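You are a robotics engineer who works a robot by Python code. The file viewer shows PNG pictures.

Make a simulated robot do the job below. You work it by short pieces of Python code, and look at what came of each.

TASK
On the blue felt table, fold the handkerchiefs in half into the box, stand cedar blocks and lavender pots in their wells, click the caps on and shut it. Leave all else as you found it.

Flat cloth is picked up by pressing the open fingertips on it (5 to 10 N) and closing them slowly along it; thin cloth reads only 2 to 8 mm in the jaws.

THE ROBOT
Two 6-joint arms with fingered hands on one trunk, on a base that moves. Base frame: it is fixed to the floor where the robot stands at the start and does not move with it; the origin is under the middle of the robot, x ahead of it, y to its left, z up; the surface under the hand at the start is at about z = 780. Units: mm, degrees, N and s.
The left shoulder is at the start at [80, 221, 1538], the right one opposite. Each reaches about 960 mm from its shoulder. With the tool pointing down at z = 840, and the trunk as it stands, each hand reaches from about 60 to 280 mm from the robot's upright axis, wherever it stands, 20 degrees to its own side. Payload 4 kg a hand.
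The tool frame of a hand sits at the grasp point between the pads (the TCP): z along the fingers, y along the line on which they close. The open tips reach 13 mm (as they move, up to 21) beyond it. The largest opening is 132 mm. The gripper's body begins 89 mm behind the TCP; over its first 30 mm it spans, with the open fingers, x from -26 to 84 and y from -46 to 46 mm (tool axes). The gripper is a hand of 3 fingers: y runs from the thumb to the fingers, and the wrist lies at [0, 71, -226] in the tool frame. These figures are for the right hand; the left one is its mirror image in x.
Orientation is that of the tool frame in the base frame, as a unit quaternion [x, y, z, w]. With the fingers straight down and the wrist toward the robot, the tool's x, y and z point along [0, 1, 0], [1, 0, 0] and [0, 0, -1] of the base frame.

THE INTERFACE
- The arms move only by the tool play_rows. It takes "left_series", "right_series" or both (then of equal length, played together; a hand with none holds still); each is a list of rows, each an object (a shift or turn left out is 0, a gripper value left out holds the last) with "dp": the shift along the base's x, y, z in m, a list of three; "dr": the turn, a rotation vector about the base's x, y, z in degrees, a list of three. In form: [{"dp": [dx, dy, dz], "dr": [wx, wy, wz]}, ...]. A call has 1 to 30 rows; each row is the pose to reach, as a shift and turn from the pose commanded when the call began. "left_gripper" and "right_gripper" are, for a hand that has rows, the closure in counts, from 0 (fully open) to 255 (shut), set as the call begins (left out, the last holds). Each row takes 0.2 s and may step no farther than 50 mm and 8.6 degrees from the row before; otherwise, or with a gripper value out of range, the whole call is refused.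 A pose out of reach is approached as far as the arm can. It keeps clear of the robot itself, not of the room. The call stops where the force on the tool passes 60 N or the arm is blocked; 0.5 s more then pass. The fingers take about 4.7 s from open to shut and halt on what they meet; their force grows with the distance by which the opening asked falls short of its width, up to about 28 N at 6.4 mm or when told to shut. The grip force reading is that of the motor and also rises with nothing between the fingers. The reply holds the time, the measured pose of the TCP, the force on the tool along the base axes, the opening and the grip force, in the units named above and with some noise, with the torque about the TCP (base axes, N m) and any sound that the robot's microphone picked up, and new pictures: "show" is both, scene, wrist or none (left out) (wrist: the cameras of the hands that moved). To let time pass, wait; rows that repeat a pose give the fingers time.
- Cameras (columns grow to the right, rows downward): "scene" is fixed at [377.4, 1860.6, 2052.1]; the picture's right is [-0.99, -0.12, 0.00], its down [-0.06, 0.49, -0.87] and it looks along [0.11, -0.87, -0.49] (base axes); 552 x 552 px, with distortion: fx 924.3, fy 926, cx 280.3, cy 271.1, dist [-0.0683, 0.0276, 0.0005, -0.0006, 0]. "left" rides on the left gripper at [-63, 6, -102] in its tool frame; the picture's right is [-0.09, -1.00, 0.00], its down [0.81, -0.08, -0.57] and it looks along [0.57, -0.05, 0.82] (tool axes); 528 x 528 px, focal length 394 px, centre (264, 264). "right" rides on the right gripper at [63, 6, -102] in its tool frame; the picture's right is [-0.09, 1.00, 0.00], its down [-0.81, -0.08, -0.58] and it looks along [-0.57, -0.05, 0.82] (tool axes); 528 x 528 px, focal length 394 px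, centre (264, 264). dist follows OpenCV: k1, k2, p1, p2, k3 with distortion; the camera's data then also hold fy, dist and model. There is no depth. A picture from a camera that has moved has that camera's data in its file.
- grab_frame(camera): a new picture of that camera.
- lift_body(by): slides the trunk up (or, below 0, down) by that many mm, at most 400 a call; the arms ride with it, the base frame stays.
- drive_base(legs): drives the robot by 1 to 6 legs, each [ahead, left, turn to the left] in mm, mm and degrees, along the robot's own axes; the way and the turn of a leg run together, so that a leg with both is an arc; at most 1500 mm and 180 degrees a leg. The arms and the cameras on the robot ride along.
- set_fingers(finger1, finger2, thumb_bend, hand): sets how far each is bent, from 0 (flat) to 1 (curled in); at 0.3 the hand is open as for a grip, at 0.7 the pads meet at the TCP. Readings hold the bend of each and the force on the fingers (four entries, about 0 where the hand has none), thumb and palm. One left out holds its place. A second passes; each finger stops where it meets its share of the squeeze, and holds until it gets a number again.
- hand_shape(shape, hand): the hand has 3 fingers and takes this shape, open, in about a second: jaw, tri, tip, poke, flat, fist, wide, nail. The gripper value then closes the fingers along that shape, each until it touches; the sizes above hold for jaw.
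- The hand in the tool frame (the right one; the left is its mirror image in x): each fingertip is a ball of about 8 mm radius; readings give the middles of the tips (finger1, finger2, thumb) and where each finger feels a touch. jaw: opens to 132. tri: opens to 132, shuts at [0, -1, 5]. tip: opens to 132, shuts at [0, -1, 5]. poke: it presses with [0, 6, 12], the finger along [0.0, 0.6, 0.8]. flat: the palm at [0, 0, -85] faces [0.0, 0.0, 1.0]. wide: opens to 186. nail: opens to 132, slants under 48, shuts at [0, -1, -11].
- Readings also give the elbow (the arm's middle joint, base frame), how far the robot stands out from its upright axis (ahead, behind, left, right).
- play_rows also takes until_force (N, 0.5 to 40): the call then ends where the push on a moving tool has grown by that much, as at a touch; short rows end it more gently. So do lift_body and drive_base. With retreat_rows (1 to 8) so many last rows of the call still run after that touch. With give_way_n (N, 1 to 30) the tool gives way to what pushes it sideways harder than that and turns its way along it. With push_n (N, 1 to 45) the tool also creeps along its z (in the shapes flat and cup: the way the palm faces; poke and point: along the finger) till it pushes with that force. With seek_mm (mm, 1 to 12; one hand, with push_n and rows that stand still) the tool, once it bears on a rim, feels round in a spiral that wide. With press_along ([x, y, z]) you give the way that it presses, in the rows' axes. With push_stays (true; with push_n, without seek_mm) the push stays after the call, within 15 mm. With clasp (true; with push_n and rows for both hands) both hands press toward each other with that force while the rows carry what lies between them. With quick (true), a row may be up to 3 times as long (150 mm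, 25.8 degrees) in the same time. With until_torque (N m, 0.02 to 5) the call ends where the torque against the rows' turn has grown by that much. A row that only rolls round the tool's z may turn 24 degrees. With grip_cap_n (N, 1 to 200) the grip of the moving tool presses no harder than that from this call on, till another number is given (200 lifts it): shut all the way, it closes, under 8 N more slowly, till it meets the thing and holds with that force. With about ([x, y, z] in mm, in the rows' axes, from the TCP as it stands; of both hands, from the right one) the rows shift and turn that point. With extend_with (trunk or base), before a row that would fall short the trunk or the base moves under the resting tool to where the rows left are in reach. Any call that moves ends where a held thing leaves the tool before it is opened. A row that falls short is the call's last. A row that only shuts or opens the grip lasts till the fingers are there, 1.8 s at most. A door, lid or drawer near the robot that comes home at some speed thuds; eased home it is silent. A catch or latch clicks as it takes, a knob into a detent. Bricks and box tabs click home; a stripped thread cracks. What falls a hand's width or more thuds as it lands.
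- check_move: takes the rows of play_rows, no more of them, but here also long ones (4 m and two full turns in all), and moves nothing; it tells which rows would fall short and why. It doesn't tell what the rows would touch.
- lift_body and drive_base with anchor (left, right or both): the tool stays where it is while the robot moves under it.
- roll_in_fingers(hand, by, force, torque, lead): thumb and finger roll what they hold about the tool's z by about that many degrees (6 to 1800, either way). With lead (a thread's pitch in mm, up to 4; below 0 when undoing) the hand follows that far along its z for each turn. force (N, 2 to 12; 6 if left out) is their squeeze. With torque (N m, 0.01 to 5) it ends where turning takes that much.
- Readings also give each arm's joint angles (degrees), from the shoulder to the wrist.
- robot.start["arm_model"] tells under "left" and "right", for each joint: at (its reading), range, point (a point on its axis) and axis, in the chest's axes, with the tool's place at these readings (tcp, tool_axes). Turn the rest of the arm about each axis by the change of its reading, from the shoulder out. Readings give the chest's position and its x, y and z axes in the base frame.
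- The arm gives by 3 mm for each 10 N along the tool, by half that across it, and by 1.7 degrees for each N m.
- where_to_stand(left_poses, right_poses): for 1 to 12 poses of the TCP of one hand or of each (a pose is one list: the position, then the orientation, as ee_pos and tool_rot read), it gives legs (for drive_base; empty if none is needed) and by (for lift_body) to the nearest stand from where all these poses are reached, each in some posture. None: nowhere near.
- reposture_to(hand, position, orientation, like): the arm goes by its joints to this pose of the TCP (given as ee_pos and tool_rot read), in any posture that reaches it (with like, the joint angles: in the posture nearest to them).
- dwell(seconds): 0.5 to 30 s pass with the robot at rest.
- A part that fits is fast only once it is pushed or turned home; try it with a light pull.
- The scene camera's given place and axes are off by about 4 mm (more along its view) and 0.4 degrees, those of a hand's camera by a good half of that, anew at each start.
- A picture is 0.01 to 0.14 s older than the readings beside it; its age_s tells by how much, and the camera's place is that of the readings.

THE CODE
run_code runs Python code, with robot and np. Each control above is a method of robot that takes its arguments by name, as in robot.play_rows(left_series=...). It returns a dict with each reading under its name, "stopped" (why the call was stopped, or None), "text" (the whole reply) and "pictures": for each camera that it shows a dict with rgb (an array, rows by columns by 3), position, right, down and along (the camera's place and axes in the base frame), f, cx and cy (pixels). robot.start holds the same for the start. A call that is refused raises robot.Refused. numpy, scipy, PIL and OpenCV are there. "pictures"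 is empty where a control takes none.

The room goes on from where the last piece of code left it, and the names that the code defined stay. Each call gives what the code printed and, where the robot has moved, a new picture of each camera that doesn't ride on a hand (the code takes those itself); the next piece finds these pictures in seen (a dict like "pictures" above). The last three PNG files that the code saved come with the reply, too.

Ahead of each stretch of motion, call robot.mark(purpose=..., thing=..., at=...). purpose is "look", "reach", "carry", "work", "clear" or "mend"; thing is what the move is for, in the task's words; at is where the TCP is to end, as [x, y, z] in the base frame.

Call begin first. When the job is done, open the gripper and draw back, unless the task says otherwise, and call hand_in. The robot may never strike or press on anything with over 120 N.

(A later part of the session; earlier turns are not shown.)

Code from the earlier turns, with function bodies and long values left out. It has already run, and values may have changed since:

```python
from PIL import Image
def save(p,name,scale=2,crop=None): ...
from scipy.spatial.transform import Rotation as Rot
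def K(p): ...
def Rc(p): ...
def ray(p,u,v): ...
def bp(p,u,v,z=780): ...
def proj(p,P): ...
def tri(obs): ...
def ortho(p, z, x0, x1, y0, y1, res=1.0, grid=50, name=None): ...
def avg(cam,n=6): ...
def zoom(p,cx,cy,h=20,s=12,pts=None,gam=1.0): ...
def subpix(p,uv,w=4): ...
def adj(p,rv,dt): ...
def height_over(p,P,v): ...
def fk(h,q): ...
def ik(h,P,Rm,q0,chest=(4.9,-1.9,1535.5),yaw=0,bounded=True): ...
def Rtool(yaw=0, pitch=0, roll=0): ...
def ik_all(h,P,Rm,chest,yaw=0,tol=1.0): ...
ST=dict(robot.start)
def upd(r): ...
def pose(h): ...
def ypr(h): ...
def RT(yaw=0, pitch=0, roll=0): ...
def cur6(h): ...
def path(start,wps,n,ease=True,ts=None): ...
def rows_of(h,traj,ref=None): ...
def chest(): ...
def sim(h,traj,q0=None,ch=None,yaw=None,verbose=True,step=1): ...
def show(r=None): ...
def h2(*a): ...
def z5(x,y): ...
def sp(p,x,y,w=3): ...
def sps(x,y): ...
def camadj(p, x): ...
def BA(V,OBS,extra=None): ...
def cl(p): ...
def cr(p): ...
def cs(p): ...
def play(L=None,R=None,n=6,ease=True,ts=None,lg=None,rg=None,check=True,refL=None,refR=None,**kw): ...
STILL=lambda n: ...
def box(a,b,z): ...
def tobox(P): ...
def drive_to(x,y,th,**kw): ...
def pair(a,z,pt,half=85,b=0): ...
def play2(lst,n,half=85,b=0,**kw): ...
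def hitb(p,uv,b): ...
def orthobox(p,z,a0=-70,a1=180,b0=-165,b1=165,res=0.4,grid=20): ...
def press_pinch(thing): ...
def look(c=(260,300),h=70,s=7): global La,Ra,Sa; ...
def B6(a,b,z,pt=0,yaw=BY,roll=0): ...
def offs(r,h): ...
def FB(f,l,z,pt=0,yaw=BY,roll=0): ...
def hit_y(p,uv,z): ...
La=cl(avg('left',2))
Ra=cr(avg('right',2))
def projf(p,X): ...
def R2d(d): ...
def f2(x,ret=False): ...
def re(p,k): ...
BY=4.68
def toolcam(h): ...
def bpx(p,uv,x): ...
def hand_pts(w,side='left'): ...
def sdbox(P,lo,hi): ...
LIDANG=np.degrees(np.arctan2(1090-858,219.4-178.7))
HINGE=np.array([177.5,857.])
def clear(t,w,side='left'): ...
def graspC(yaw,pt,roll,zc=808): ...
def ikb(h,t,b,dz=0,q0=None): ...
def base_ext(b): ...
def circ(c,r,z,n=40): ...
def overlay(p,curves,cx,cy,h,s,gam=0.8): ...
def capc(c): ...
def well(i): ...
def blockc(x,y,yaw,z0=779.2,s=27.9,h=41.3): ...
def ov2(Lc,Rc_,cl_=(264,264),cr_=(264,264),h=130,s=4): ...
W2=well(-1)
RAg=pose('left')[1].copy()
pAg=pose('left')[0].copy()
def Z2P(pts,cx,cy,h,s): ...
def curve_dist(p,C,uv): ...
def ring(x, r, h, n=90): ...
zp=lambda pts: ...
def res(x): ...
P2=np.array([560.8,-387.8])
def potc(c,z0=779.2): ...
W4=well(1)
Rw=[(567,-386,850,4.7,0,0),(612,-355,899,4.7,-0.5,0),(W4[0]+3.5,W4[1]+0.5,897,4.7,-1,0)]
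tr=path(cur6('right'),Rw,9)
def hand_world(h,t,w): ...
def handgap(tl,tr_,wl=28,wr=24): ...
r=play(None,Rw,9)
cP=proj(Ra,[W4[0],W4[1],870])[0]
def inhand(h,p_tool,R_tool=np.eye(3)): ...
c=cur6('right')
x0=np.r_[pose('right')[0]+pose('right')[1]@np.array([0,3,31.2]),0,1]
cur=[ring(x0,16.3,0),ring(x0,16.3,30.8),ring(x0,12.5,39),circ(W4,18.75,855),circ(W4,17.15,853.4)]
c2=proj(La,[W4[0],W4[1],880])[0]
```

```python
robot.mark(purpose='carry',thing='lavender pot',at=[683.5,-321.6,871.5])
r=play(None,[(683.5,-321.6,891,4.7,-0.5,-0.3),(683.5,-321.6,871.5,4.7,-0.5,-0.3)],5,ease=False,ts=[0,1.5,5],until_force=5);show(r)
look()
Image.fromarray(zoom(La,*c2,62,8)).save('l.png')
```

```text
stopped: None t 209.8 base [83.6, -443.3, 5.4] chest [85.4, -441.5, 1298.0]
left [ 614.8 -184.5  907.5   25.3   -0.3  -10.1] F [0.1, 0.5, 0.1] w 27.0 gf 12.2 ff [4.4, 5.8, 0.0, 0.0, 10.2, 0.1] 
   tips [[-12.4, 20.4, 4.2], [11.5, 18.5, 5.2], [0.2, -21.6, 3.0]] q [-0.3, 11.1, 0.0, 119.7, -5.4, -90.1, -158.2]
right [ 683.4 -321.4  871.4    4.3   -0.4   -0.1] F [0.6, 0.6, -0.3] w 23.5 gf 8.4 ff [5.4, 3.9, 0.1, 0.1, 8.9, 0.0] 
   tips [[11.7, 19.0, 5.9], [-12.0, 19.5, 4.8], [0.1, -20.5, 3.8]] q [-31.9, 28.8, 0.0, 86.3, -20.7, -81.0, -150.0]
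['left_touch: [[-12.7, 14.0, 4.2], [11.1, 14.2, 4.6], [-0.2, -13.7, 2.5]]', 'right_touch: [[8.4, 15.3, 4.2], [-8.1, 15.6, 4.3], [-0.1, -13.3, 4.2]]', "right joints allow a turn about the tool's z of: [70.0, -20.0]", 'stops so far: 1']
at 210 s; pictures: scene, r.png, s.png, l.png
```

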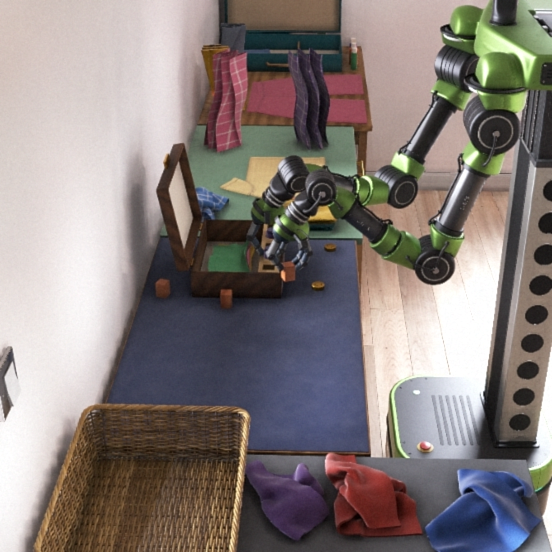

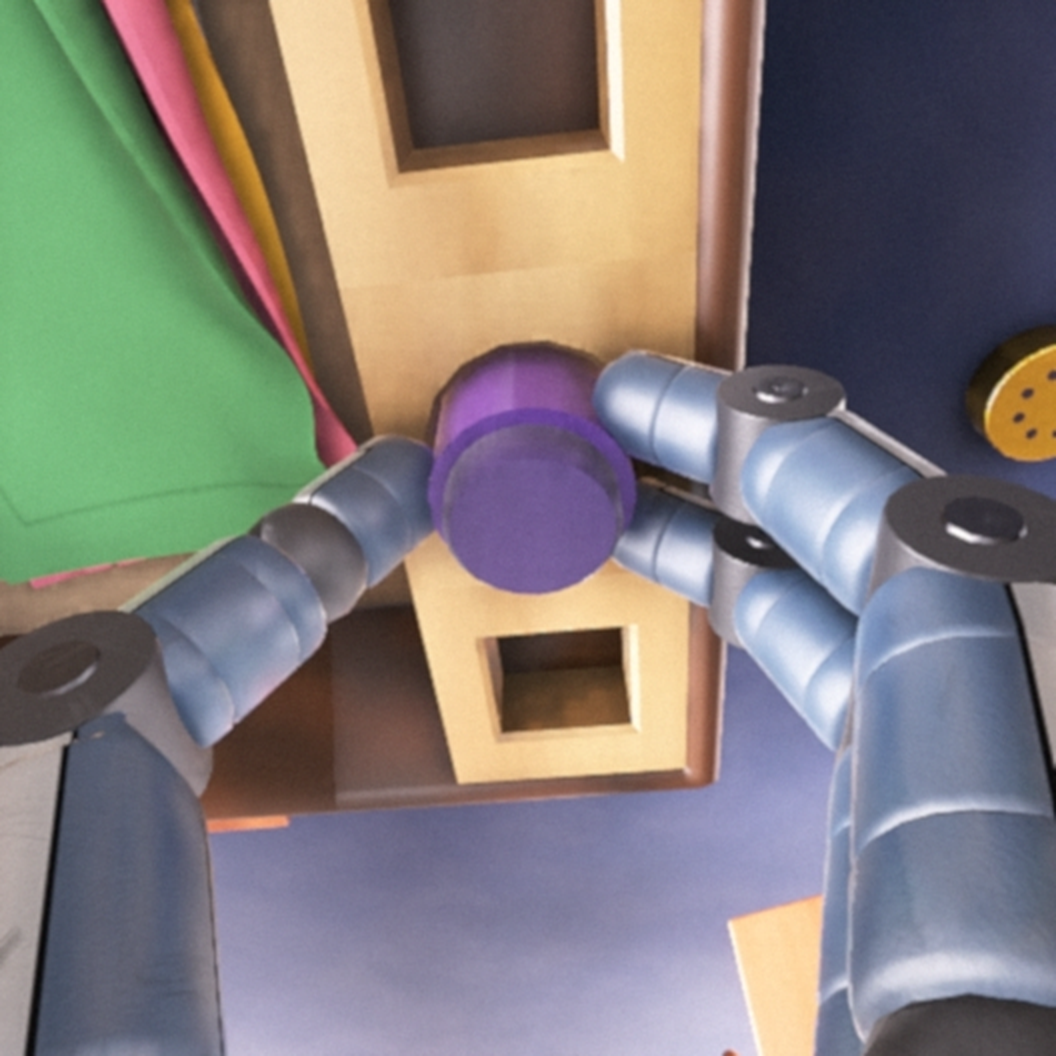

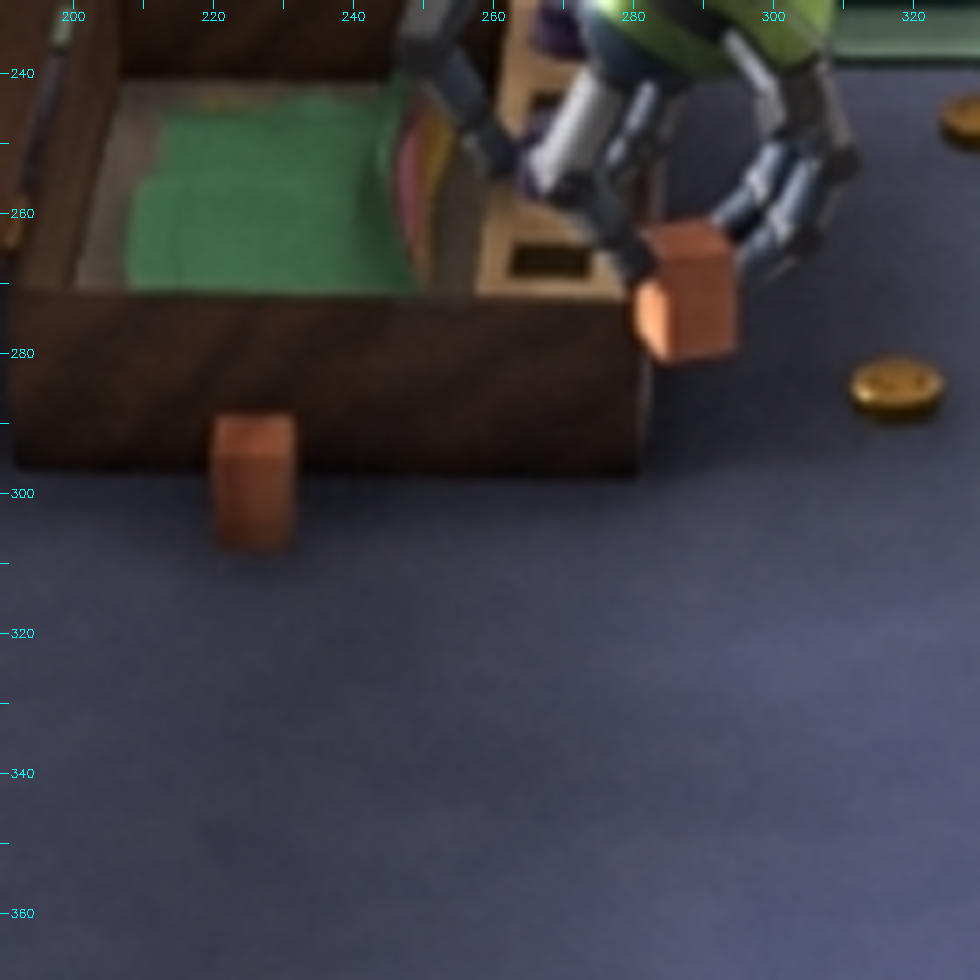

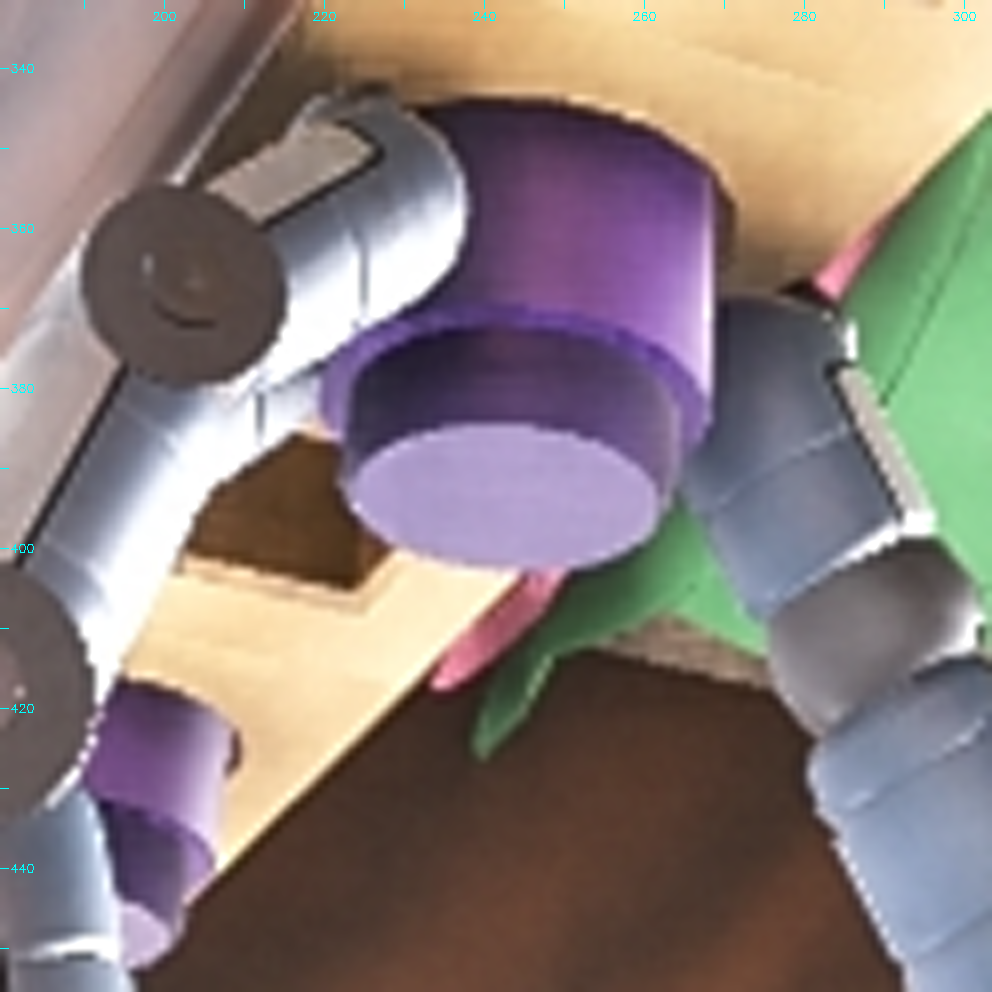

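```python
Sb=cs(avg('scene',12))
Image.fromarray(zoom(Sb,175,165,30,16,gam=0.7)).save('s.png')
for nm,(u,v) in dict(pink=(222,148),purple=(312,146),yellowfold=(310,215),cream=(280,180)).items(): print(nm,bp(Sb,u,v,780).round())
print(HINGE,LIDANG)
def lidpt(l,t,b,ang):
    c,s=np.cos(np.radians(ang)),np.sin(np.radians(ang))
    # ang: opening angle, l along the lid from the hinge, t thickness (outward)
    return box(HINGE[0]-l*c+t*s,b,HINGE[1]+l*s+t*c)
cur=[np.array([lidpt(l,t,b,100) for l,t in[(0,0),(240,0),(240,31),(0,31),(0,0)]]) for b in(158,0,-158)]
Image.fromarray(overlay(Sb,cur,185,205,80,6,gam=0.7)).save('s2.png')
```

```text
pink [  982. -1258.   780.]
purple [  656. -1314.   780.]
yellowfold [ 609. -738.  780.]
cream [ 735. -995.  780.]
[177.5 857. ] 80.04979364642968
at 210 s; pictures: s.png, s2.png
```

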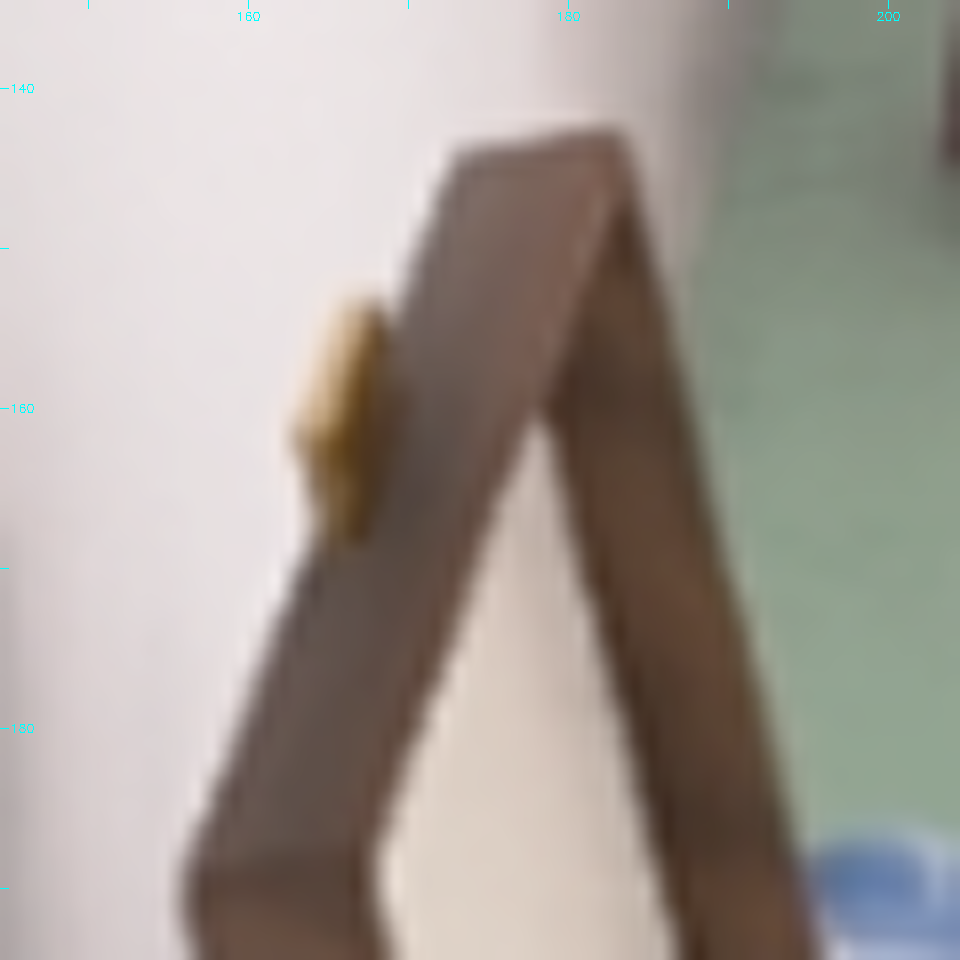

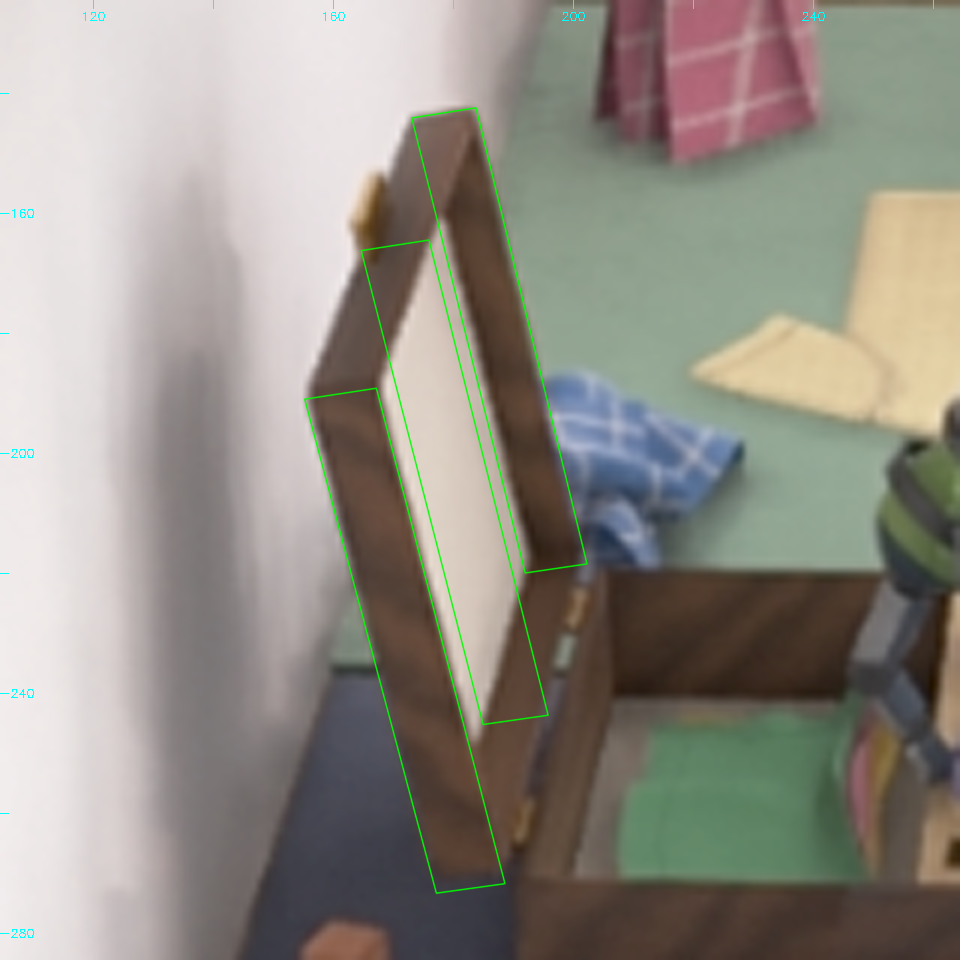

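```python
gC=graspC(-11.5,15.5,-25);print(np.round(gC,1),clear(gC,40))
B2=(95,0,-25)
q0L=[-10,35,0,60,-10,-60,-160]
for dz in(0,-50,-100):
    print('dz',dz)
    print(' C',ikb('left',gC,B2,dz),'C hover',ikb('left',np.array(gC)+[-10,25,45,0,0,0],B2,dz))
    print(' B',ikb('left',(777.6,-175.7,818,5.9,0,0),B2,dz),ikb('left',(777.6,-175.7,910,5.9,0,0),B2,dz))
    print(' W3',ikb('left',(686.6,-381.6,873,4.7,0,0),B2,dz),ikb('left',(686.6,-381.6,915,4.7,0,0),B2,dz))
    print(' W5',ikb('left',(677,-262,873,7.6,15.5,-25),B2,dz))
    print(' cap1',ikb('right',(530.7,-519.7,795,-45,0,0),B2,dz),'cap2',ikb('right',(546.9,-294.7,795,-25,0,0),B2,dz))
    print(' W2',ikb('right',(691.5,-441.4,900,-35,0,0),B2,dz),'W4',ikb('right',(681.8,-321.8,900,-25,0,0),B2,dz))
for dz in(-100,0,100,200):
    print('lid dz',dz,[ikb('left',tuple(lidpt(250,27,0,an))+(BY,pt,0),B2,dz) for an,pt in[(100,15),(70,25),(35,40),(0,55)]])
```

```text
[ 954.6 -208.3  811.9  -11.5   15.5  -25. ] {'wall': np.float64(6.6), 'box': np.float64(17.1), 'lid': np.float64(9.4), 'table': np.float64(6.9)}
dz 0
 C ([1, 50, 30, 17, -22, -172], np.float64(6.8)) C hover ([3, 43, 51, 17, -35, -172], np.float64(0.0))
 B ([-13, 31, 73, -28, -75, -136], np.float64(0.0)) ([-13, 35, 82, -27, -87, -142], np.float64(0.0))
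 W3 ([-32, 51, 46, -35, -78, -116], np.float64(0.0)) ([-32, 52, 51, -35, -84, -120], np.float64(0.0))
 W5 ([-26, 14, 101, -35, -65, -115], np.float64(0.0))
 cap1 ([5, 15, 94, -10, -70, -165], np.float64(0.0)) cap2 ([-20, 6, 106, -13, -74, -160], np.float64(0.0))
 W2 ([-8, 37, 77, -12, -76, -163], np.float64(0.0)) W4 ([-19, 31, 87, -12, -80, -163], np.float64(0.0))
dz -50
 C ([1, 48, 42, 16, -32, -171], np.float64(0.0)) C hover ([3, 44, 58, 14, -43, -168], np.float64(0.0))
 B ([-13, 33, 78, -27, -81, -139], np.float64(0.0)) ([-13, 39, 85, -27, -92, -145], np.float64(0.0))
 W3 ([-32, 52, 52, -35, -84, -121], np.float64(0.0)) ([-32, 54, 56, -35, -89, -124], np.float64(0.0))
 W5 ([-26, 17, 106, -33, -72, -120], np.float64(0.0))
 cap1 ([5, 17, 99, -9, -78, -167], np.float64(0.0)) cap2 ([-20, 9, 111, -13, -82, -162], np.float64(0.0))
 W2 ([-8, 40, 80, -12, -82, -164], np.float64(0.0)) W4 ([-19, 35, 90, -12, -87, -165], np.float64(0.0))
dz -100
 C ([1, 48, 51, 13, -40, -167], np.float64(0.0)) C hover ([3, 45, 64, 13, -50, -166], np.float64(0.0))
 B ([-13, 36, 82, -27, -88, -142], np.float64(0.0)) ([-13, 43, 87, -27, -98, -147], np.float64(0.0))
 W3 ([-32, 55, 56, -35, -90, -124], np.float64(0.0)) ([-32, 57, 58, -35, -93, -127], np.float64(0.0))
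 W5 ([-26, 20, 110, -32, -78, -124], np.float64(0.0))
 cap1 ([5, 21, 104, -9, -85, -168], np.float64(0.0)) cap2 ([-20, 12, 116, -13, -90, -164], np.float64(0.0))
 W2 ([-8, 44, 82, -11, -88, -165], np.float64(0.0)) W4 ([-19, 39, 92, -12, -93, -166], np.float64(0.0))
lid dz -100 [([-18, 90, 12, -43, -55, -124], np.float64(50.3)), ([-28, 76, 43, -52, -77, -131], np.float64(0.0)), ([-42, 50, 74, -71, -81, -128], np.float64(0.0)), ([-50, 36, 66, -92, -78, -102], np.float64(0.0))]
lid dz 0 [([-18, 83, 12, -46, -51, -118], np.float64(47.0)), ([-28, 66, 45, -53, -73, -125], np.float64(0.0)), ([-42, 44, 69, -73, -77, -116], np.float64(0.0)), ([-50, 37, 48, -96, -80, -84], np.float64(0.0))]
lid dz 100 [([-17, 75, 12, -50, -45, -111], np.float64(53.1)), ([-28, 61, 39, -57, -67, -115], np.float64(0.0)), ([-42, 41, 58, -77, -73, -102], np.float64(0.0)), ([-49, 48, 12, -100, -80, -58], np.float64(13.1))]
lid dz 200 [([-17, 68, 12, -57, -38, -101], np.float64(69.5)), ([-28, 66, 12, -68, -56, -93], np.float64(2.8)), ([-42, 44, 34, -83, -70, -81], np.float64(0.0)), ([-48, 42, 12, -101, -72, -49], np.float64(57.0))]
at 210 s; pictures: none, as the robot has not moved
```

```python
La=cl(avg('left',4))
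def blockT(x,s=27.9,h=41.3):
    # x: base centre, rotation vector (deg)
    R=Rot.from_rotvec(np.radians(x[3:6])).as_matrix()
    return [c@R.T+x[:3] for c in blockc(0,0,0,0,s,h)]
P,R=pose('left')
Rb=R@RAg.T@Rot.from_euler('z',88.3,degrees=True).as_matrix();pb=P+R@RAg.T@(np.array([582.6,-230.9,779.2])-pAg)
xb0=np.r_[pb,np.degrees(Rot.from_matrix(Rb).as_rotvec())];print(xb0)
Image.fromarray(overlay(La,blockT(xb0),264,214,83,6,gam=1.3)).save('l.png')
```

```text
[ 615.2 -185.7  868.9   -0.1    0.4   25.4]
at 210 s; pictures: l.png
```

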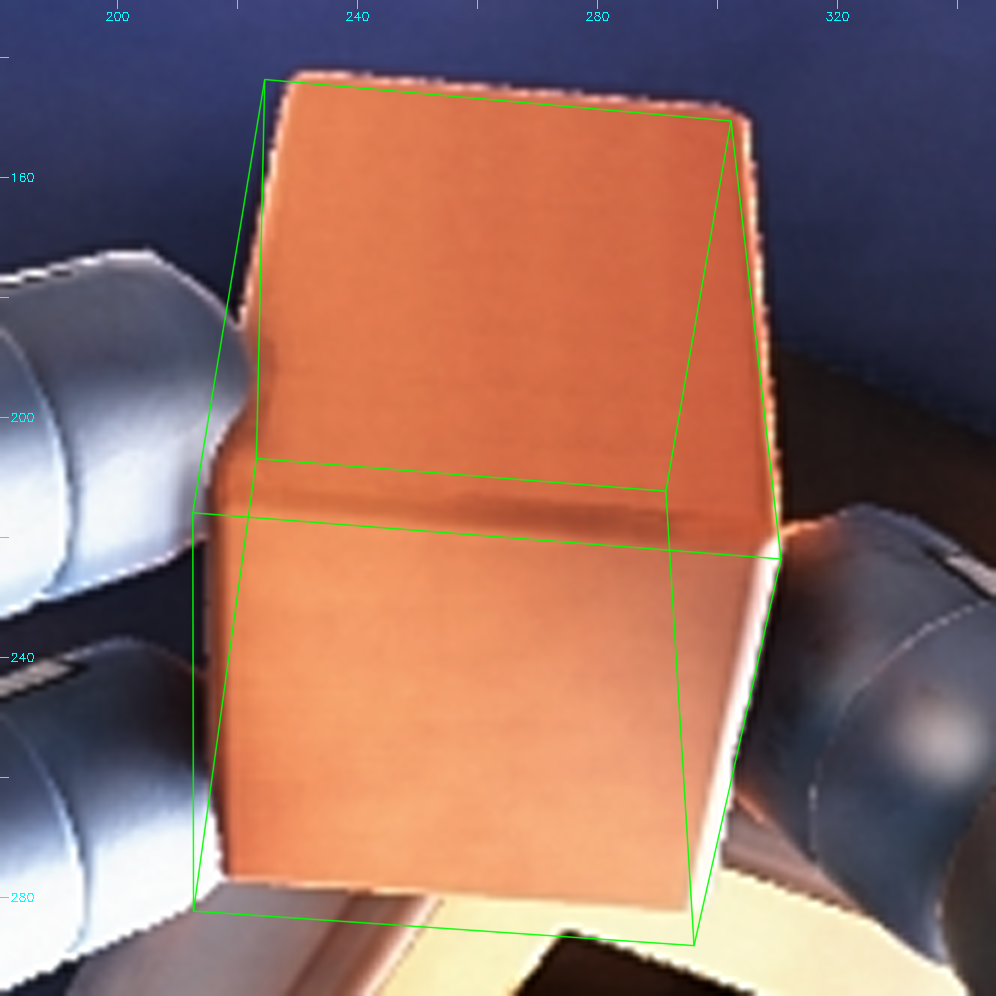

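```python
W1=well(-2)
c=cur6('right')
Rw=[(681,-324,905,4,0,0),(655,-440,960,-3,0,0),(615,-620,995,-12,0,0),(605,-720,1000,-18,0,0)]
Lw=[(622,-200,918,22,0,-10),(650,-300,927,12,0,-10),(690,-470,922,5,0,-10),(W1[0]-0.8,W1[1]+0.8,908,4.6,0,-10)]
n=16
tl=path(cur6('left'),Lw,n,ts=[0,3.5,6.5,10,12]);tr_=path(c,Rw,n,ts=[0,1.7,5,9,12])
print([round(handgap(a,b,28,50)) for a,b in zip(tl,tr_)])
sim('left',tl,step=2);sim('right',tr_,step=2)
print(robot.check_move(left_series=rows_of('left',tl),right_series=rows_of('right',tr_))['text'])
```

```text
[28, 25, 22, 26, 44, 66, 75, 80, 88, 88, 85, 84, 92, 102, 112, 123]
left
[[ 615 -185  909   25    0  -10   -1   12  119   -6  -90 -158    0]
 [ 617 -189  913   24    0  -10   -1   12  119   -5  -91 -159    0]
 [ 621 -199  917   22    0  -10   -2   13  119   -5  -91 -159    0]
 [ 634 -241  924   17    0  -10   -7   15  117   -5  -91 -160    0]
 [ 655 -318  927   11    0  -10  -16   19  111   -6  -90 -157    0]
 [ 678 -417  925    7    0  -10  -26   26  100  -10  -86 -152    0]
 [ 691 -475  921    5    0  -10  -31   30   92  -12  -83 -149    0]
 [ 695 -497  912    5    0  -10  -33   31   88  -13  -81 -147    0]]
right
[[ 683 -322  882    4    0    0  -32   30   87  -20  -82 -151    0]
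 [ 681 -324  906    4    0    0  -32   30   90  -20  -85 -152    0]
 [ 671 -365  935    1    0    0  -29   28   99  -20  -92 -154    0]
 [ 654 -443  961   -3    0    0  -22   24  111  -20  -99 -158    0]
 [ 634 -527  981   -7    0    0  -14   20  122  -17 -105 -163    0]
 [ 617 -607  994  -11    0    0   -4   18  129  -14 -109 -168    0]
 [ 609 -665  998  -15    0    0    5   18  131  -10 -109 -172    0]
 [ 606 -706 1000  -17    0    0   11   17  131   -8 -109 -172    6]]
right hand would fall short: row 15, 16 (row 15: joint 6 at its end (1 is at the shoulder); short by 11.0 mm and 0.0 degrees; the last pose is in reach with the trunk moved by 100.0 mm; with extend_with the robot looks for a place from which the rows are in reach)
left fingertips at the last pose, as now bent (base frame): [[675.0, -492.0, 902.0], [678.0, -516.0, 905.0], [717.0, -500.0, 905.0]]
right fingertips at the last pose, as now bent (base frame): [[582.0, -726.0, 995.0], [590.0, -703.0, 995.0], [625.0, -727.0, 996.0]]
at 210 s; pictures: scene
```

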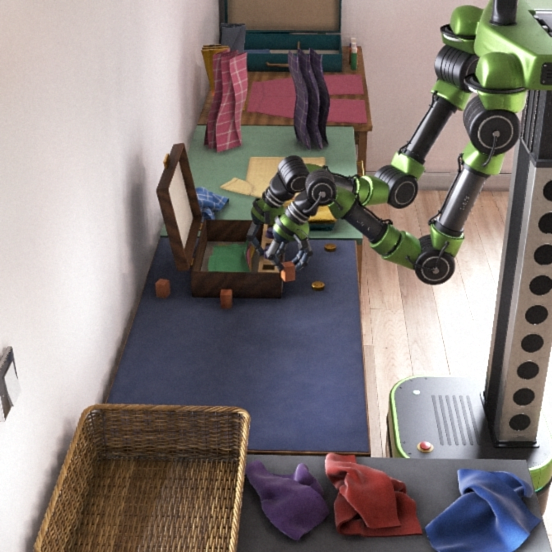

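```python
robot.mark(purpose='clear',thing='lavender pot',at=[683.,-321.,874.])
c=cur6('right')
r=play(None,[tuple(c+[0,0,0.5,0,0,0]),tuple(c+[0,0,2,0,0,0])],2,ease=False,ts=[0,1,2],rg=156)
Rw=[(682,-324,905,4,0,0),(665,-440,950,-4,0,0),(640,-615,975,-15,0,0),(632,-700,978,-22,0,0)]
tl=path(cur6('left'),Lw,n,ts=[0,3.5,6.5,10,12]);tr_=path(cur6('right'),Rw,n,ts=[0,1.7,5,9,12])
print([round(handgap(a,b,28,50)) for a,b in zip(tl,tr_)])
a=dict(left_series=rows_of('left',tl),right_series=rows_of('right',tr_))
t=robot.check_move(**a)['text'];assert 'short' not in t,t
robot.mark(purpose='carry',thing='cedar block',at=[float(x) for x in tl[-1][:3]])
r=upd(robot.play_rows(**a));show(r)
look()
def sq(c,s,z): return np.c_[np.array([[-1,-1],[1,-1],[1,1],[-1,1],[-1,-1]])*s/2@R2d(BY).T+c[:2],np.full(5,z)]
def xblock(pT,RTl):
    P,R=pose('left');return np.r_[P+R@pT,np.degrees(Rot.from_matrix(R@RTl).as_rotvec())]
pT=RAg.T@(np.array([582.6,-230.9,779.2])-pAg);RTl=RAg.T@Rot.from_euler('z',88.3,degrees=True).as_matrix()
xb0=xblock(pT,RTl);print(xb0,W1)
cur=blockT(xb0)+[sq(W1,30,853.4),sq(W1,33.2,855)]
Image.fromarray(overlay(La,cur,264,200,100,5,gam=1.2)).save('l.png')
c2=proj(Ra,[W1[0],W1[1],880])[0];print(c2)
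Image.fromarray(overlay(Ra,cur,*c2,62,8)).save('r.png')
```

```text
[28, 25, 22, 27, 45, 67, 74, 76, 80, 75, 66, 59, 62, 69, 76, 84]
Traceback (most recent call last):
  File "code81", line 10, in <module>
    r=upd(robot.play_rows(**a));show(r)
          ~~~~~~~~~~~~~~~^^^^^
Refused: row 10 steps farther than a row can; nothing moved
at 212 s; pictures: scene
```

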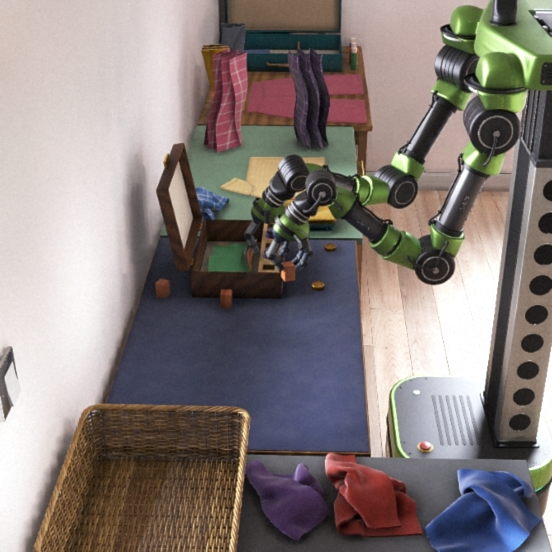

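```python
n=19
tl=path(cur6('left'),Lw,n,ts=[0,3.5,6.5,10,12]);tr_=path(cur6('right'),Rw,n,ts=[0,1.7,5,9,12])
a=dict(left_series=rows_of('left',tl),right_series=rows_of('right',tr_))
r=upd(robot.play_rows(**a));show(r)
look()
def sq(c,s,z): return np.c_[np.array([[-1,-1],[1,-1],[1,1],[-1,1],[-1,-1]])*s/2@R2d(BY).T+c[:2],np.full(5,z)]
def xblock(pT,RTl):
    P,R=pose('left');return np.r_[P+R@pT,np.degrees(Rot.from_matrix(R@RTl).as_rotvec())]
pT=RAg.T@(np.array([582.6,-230.9,779.2])-pAg);RTl=RAg.T@Rot.from_euler('z',88.3,degrees=True).as_matrix()
xb0=xblock(pT,RTl);print(xb0,W1)
cur=blockT(xb0)+[sq(W1,30,853.4),sq(W1,33.2,855)]
Image.fromarray(overlay(La,cur,264,200,100,5,gam=1.2)).save('l.png')
c2=proj(Ra,[W1[0],W1[1],880])[0];print(c2)
Image.fromarray(overlay(Ra,cur,*c2,62,8)).save('r.png')
```

```text
stopped: None t 217.2 base [83.6, -443.3, 5.4] chest [85.6, -443.7, 1298.0]
left [ 695.3 -501.1  908.3    4.6    0.2  -10. ] F [-0.6, 0.3, -0.1] w 25.1 gf 12.2 ff [4.8, 5.0, 0.0, 0.1, 9.6, 0.1] 
   tips [[-12.2, 20.2, 5.3], [12.9, 20.4, 4.4], [-0.1, -20.8, 4.0]] q [-33.3, 30.7, 0.0, 89.1, -13.8, -80.6, -146.5]
right [ 632.4 -700.   978.6  -21.8   -0.2    0.1] F [0.3, 0.6, -0.5] w 51.0 gf 0.1 ff [0.1, 0.0, 0.1, 0.0, 0.0, 0.0] 
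   tips [[12.1, 33.7, 5.5], [-12.2, 32.8, 5.4], [0.2, -34.0, 4.4]] q [8.3, 17.6, 0.0, 126.3, -12.4, -105.1, -168.4]
['left_touch: [[-11.8, 14.2, 5.5], [11.3, 14.0, 5.0], [0.0, -14.3, 3.8]]', "left joints allow a turn about the tool's z of: [20.0, -70.0]", "right joints allow a turn about the tool's z of: [40.0, 0.0]", 'stops so far: 1']
[ 695.5 -502.3  869.7    0.1   -0.     4.7] [ 696.4 -501.2    0. ]
[303.5 393.6]
at 217 s; pictures: scene, s.png, l.png, r.png
```

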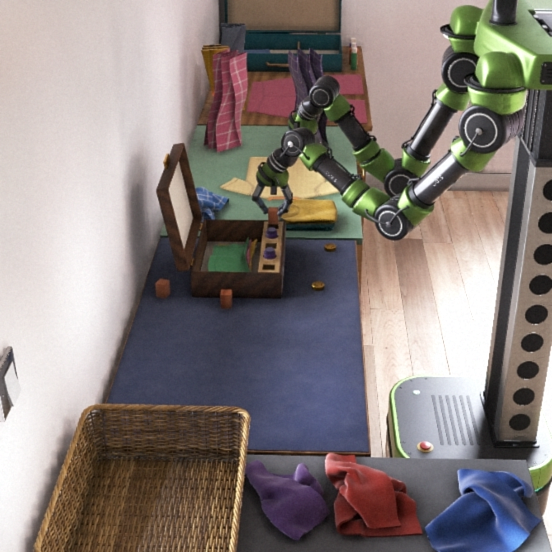

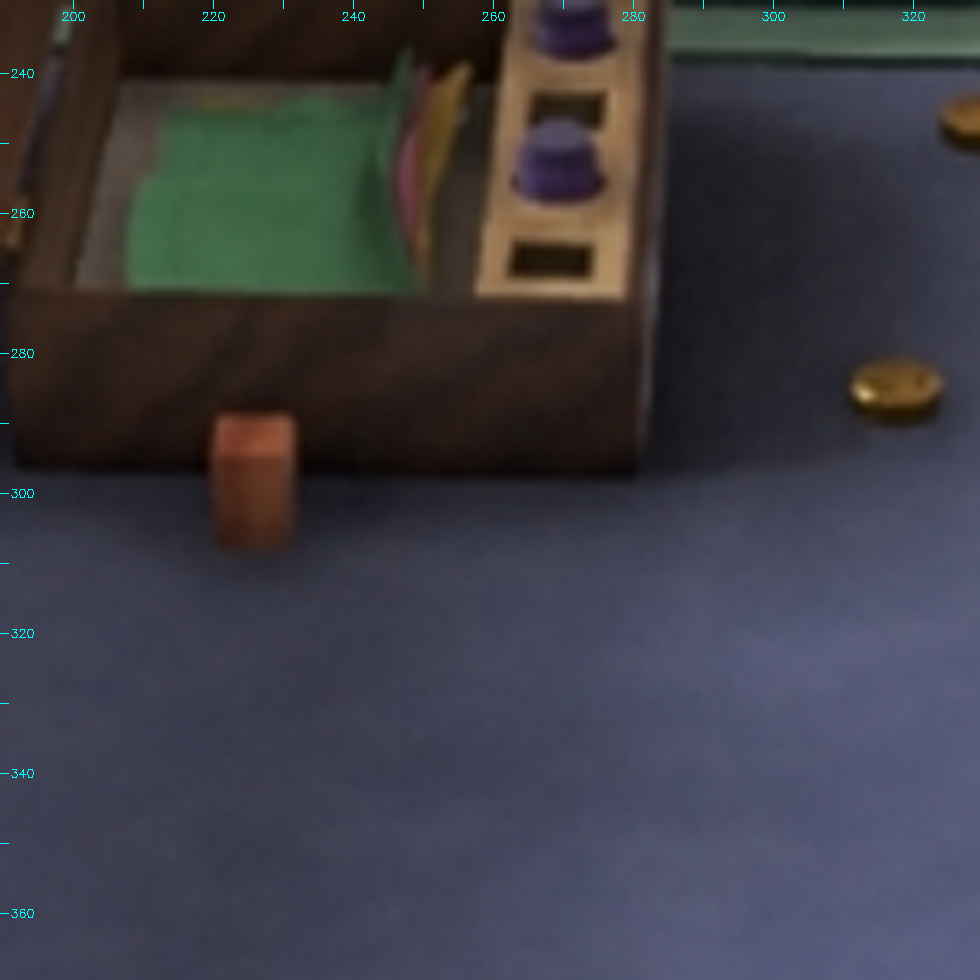

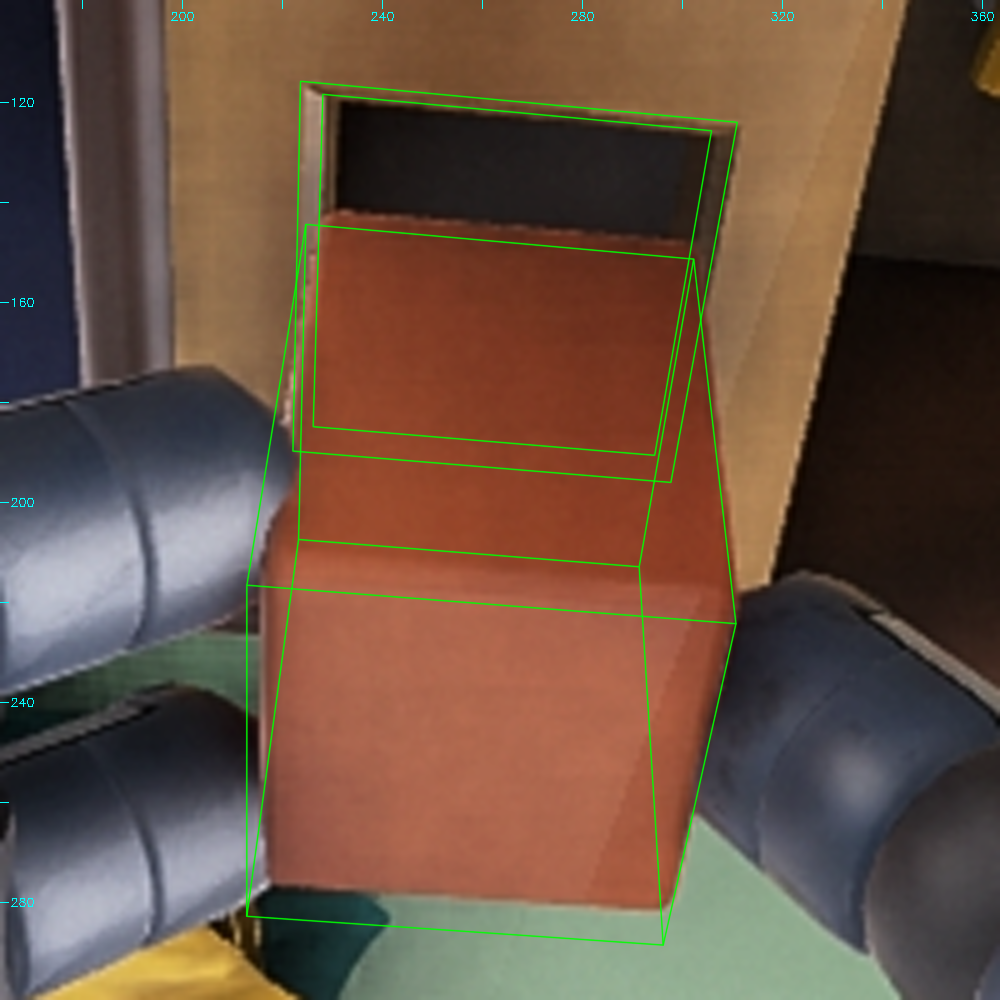

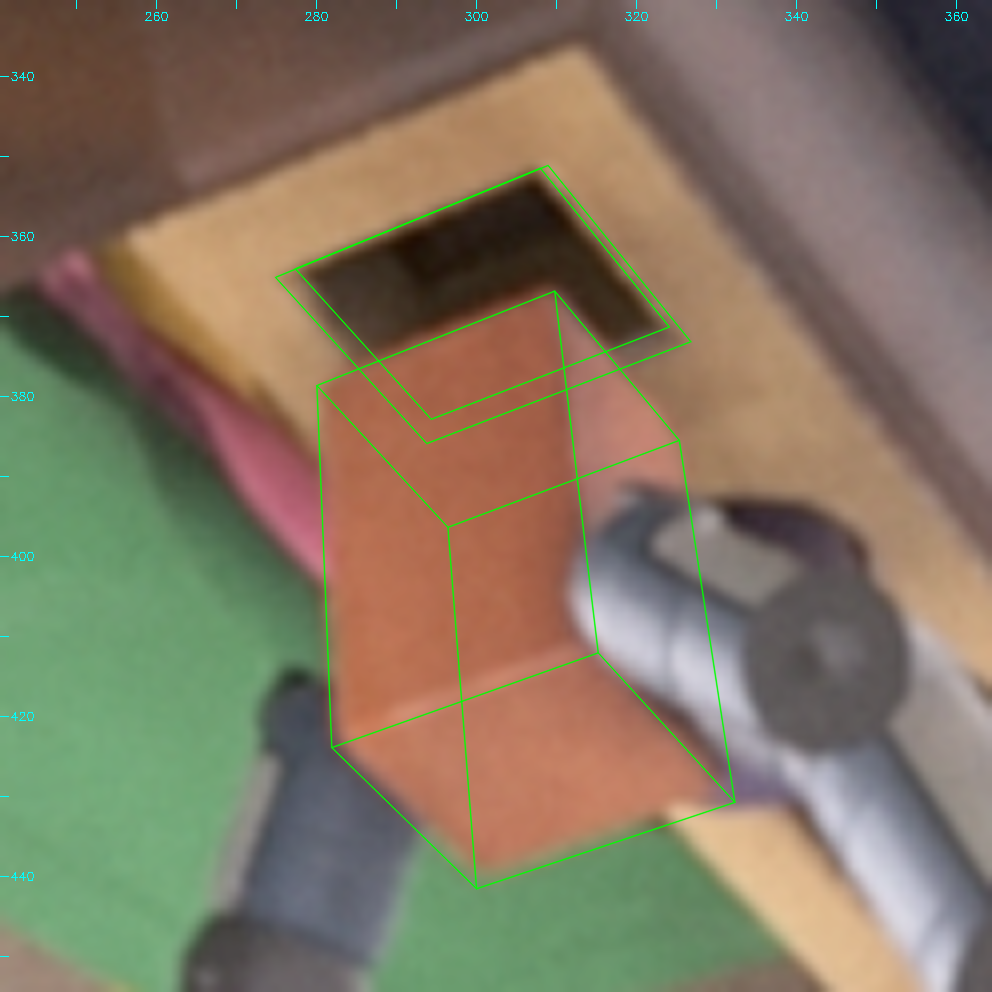

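```python
robot.mark(purpose='carry',thing='cedar block',at=[695.4,-500.8,874.5])
r=play([(695.4,-500.8,874.5,4.6,0.2,-10)],None,6,ease=False,until_force=4);show(r)
look()
Image.fromarray(zoom(Ra,*c2,62,8)).save('r.png')
```

```text
stopped: None t 219.2 base [83.6, -443.3, 5.4] chest [85.5, -443.7, 1298.0]
left [ 696.2 -500.8  875.4    4.7    0.2  -10. ] F [-0.2, 0.6, 3.3] w 25.1 gf 12.1 ff [5.0, 4.9, 0.0, 0.1, 10.1, 0.1] 
   tips [[-12.2, 20.2, 5.3], [12.9, 20.4, 4.4], [-0.1, -20.8, 4.0]] q [-33.2, 28.9, 0.0, 86.2, -13.9, -76.0, -145.4]
right [ 632.3 -700.3  978.3  -21.8   -0.2    0.1] F [0.5, 0.6, -0.6] w 51.0 gf 0.1 ff [0.1, 0.1, 0.0, 0.1, 0.1, 0.1] 
   tips [[12.1, 33.7, 5.5], [-12.2, 32.8, 5.4], [0.2, -34.0, 4.4]] q [8.3, 17.5, 0.0, 126.3, -12.3, -105.0, -168.4]
['left_touch: [[-12.1, 14.6, 5.4], [11.4, 13.5, 4.9], [0.0, -14.4, 3.9]]', "left joints allow a turn about the tool's z of: [20.0, -80.0]", 'stops so far: 1']
at 219 s; pictures: scene, l.png, s.png, r.png
```

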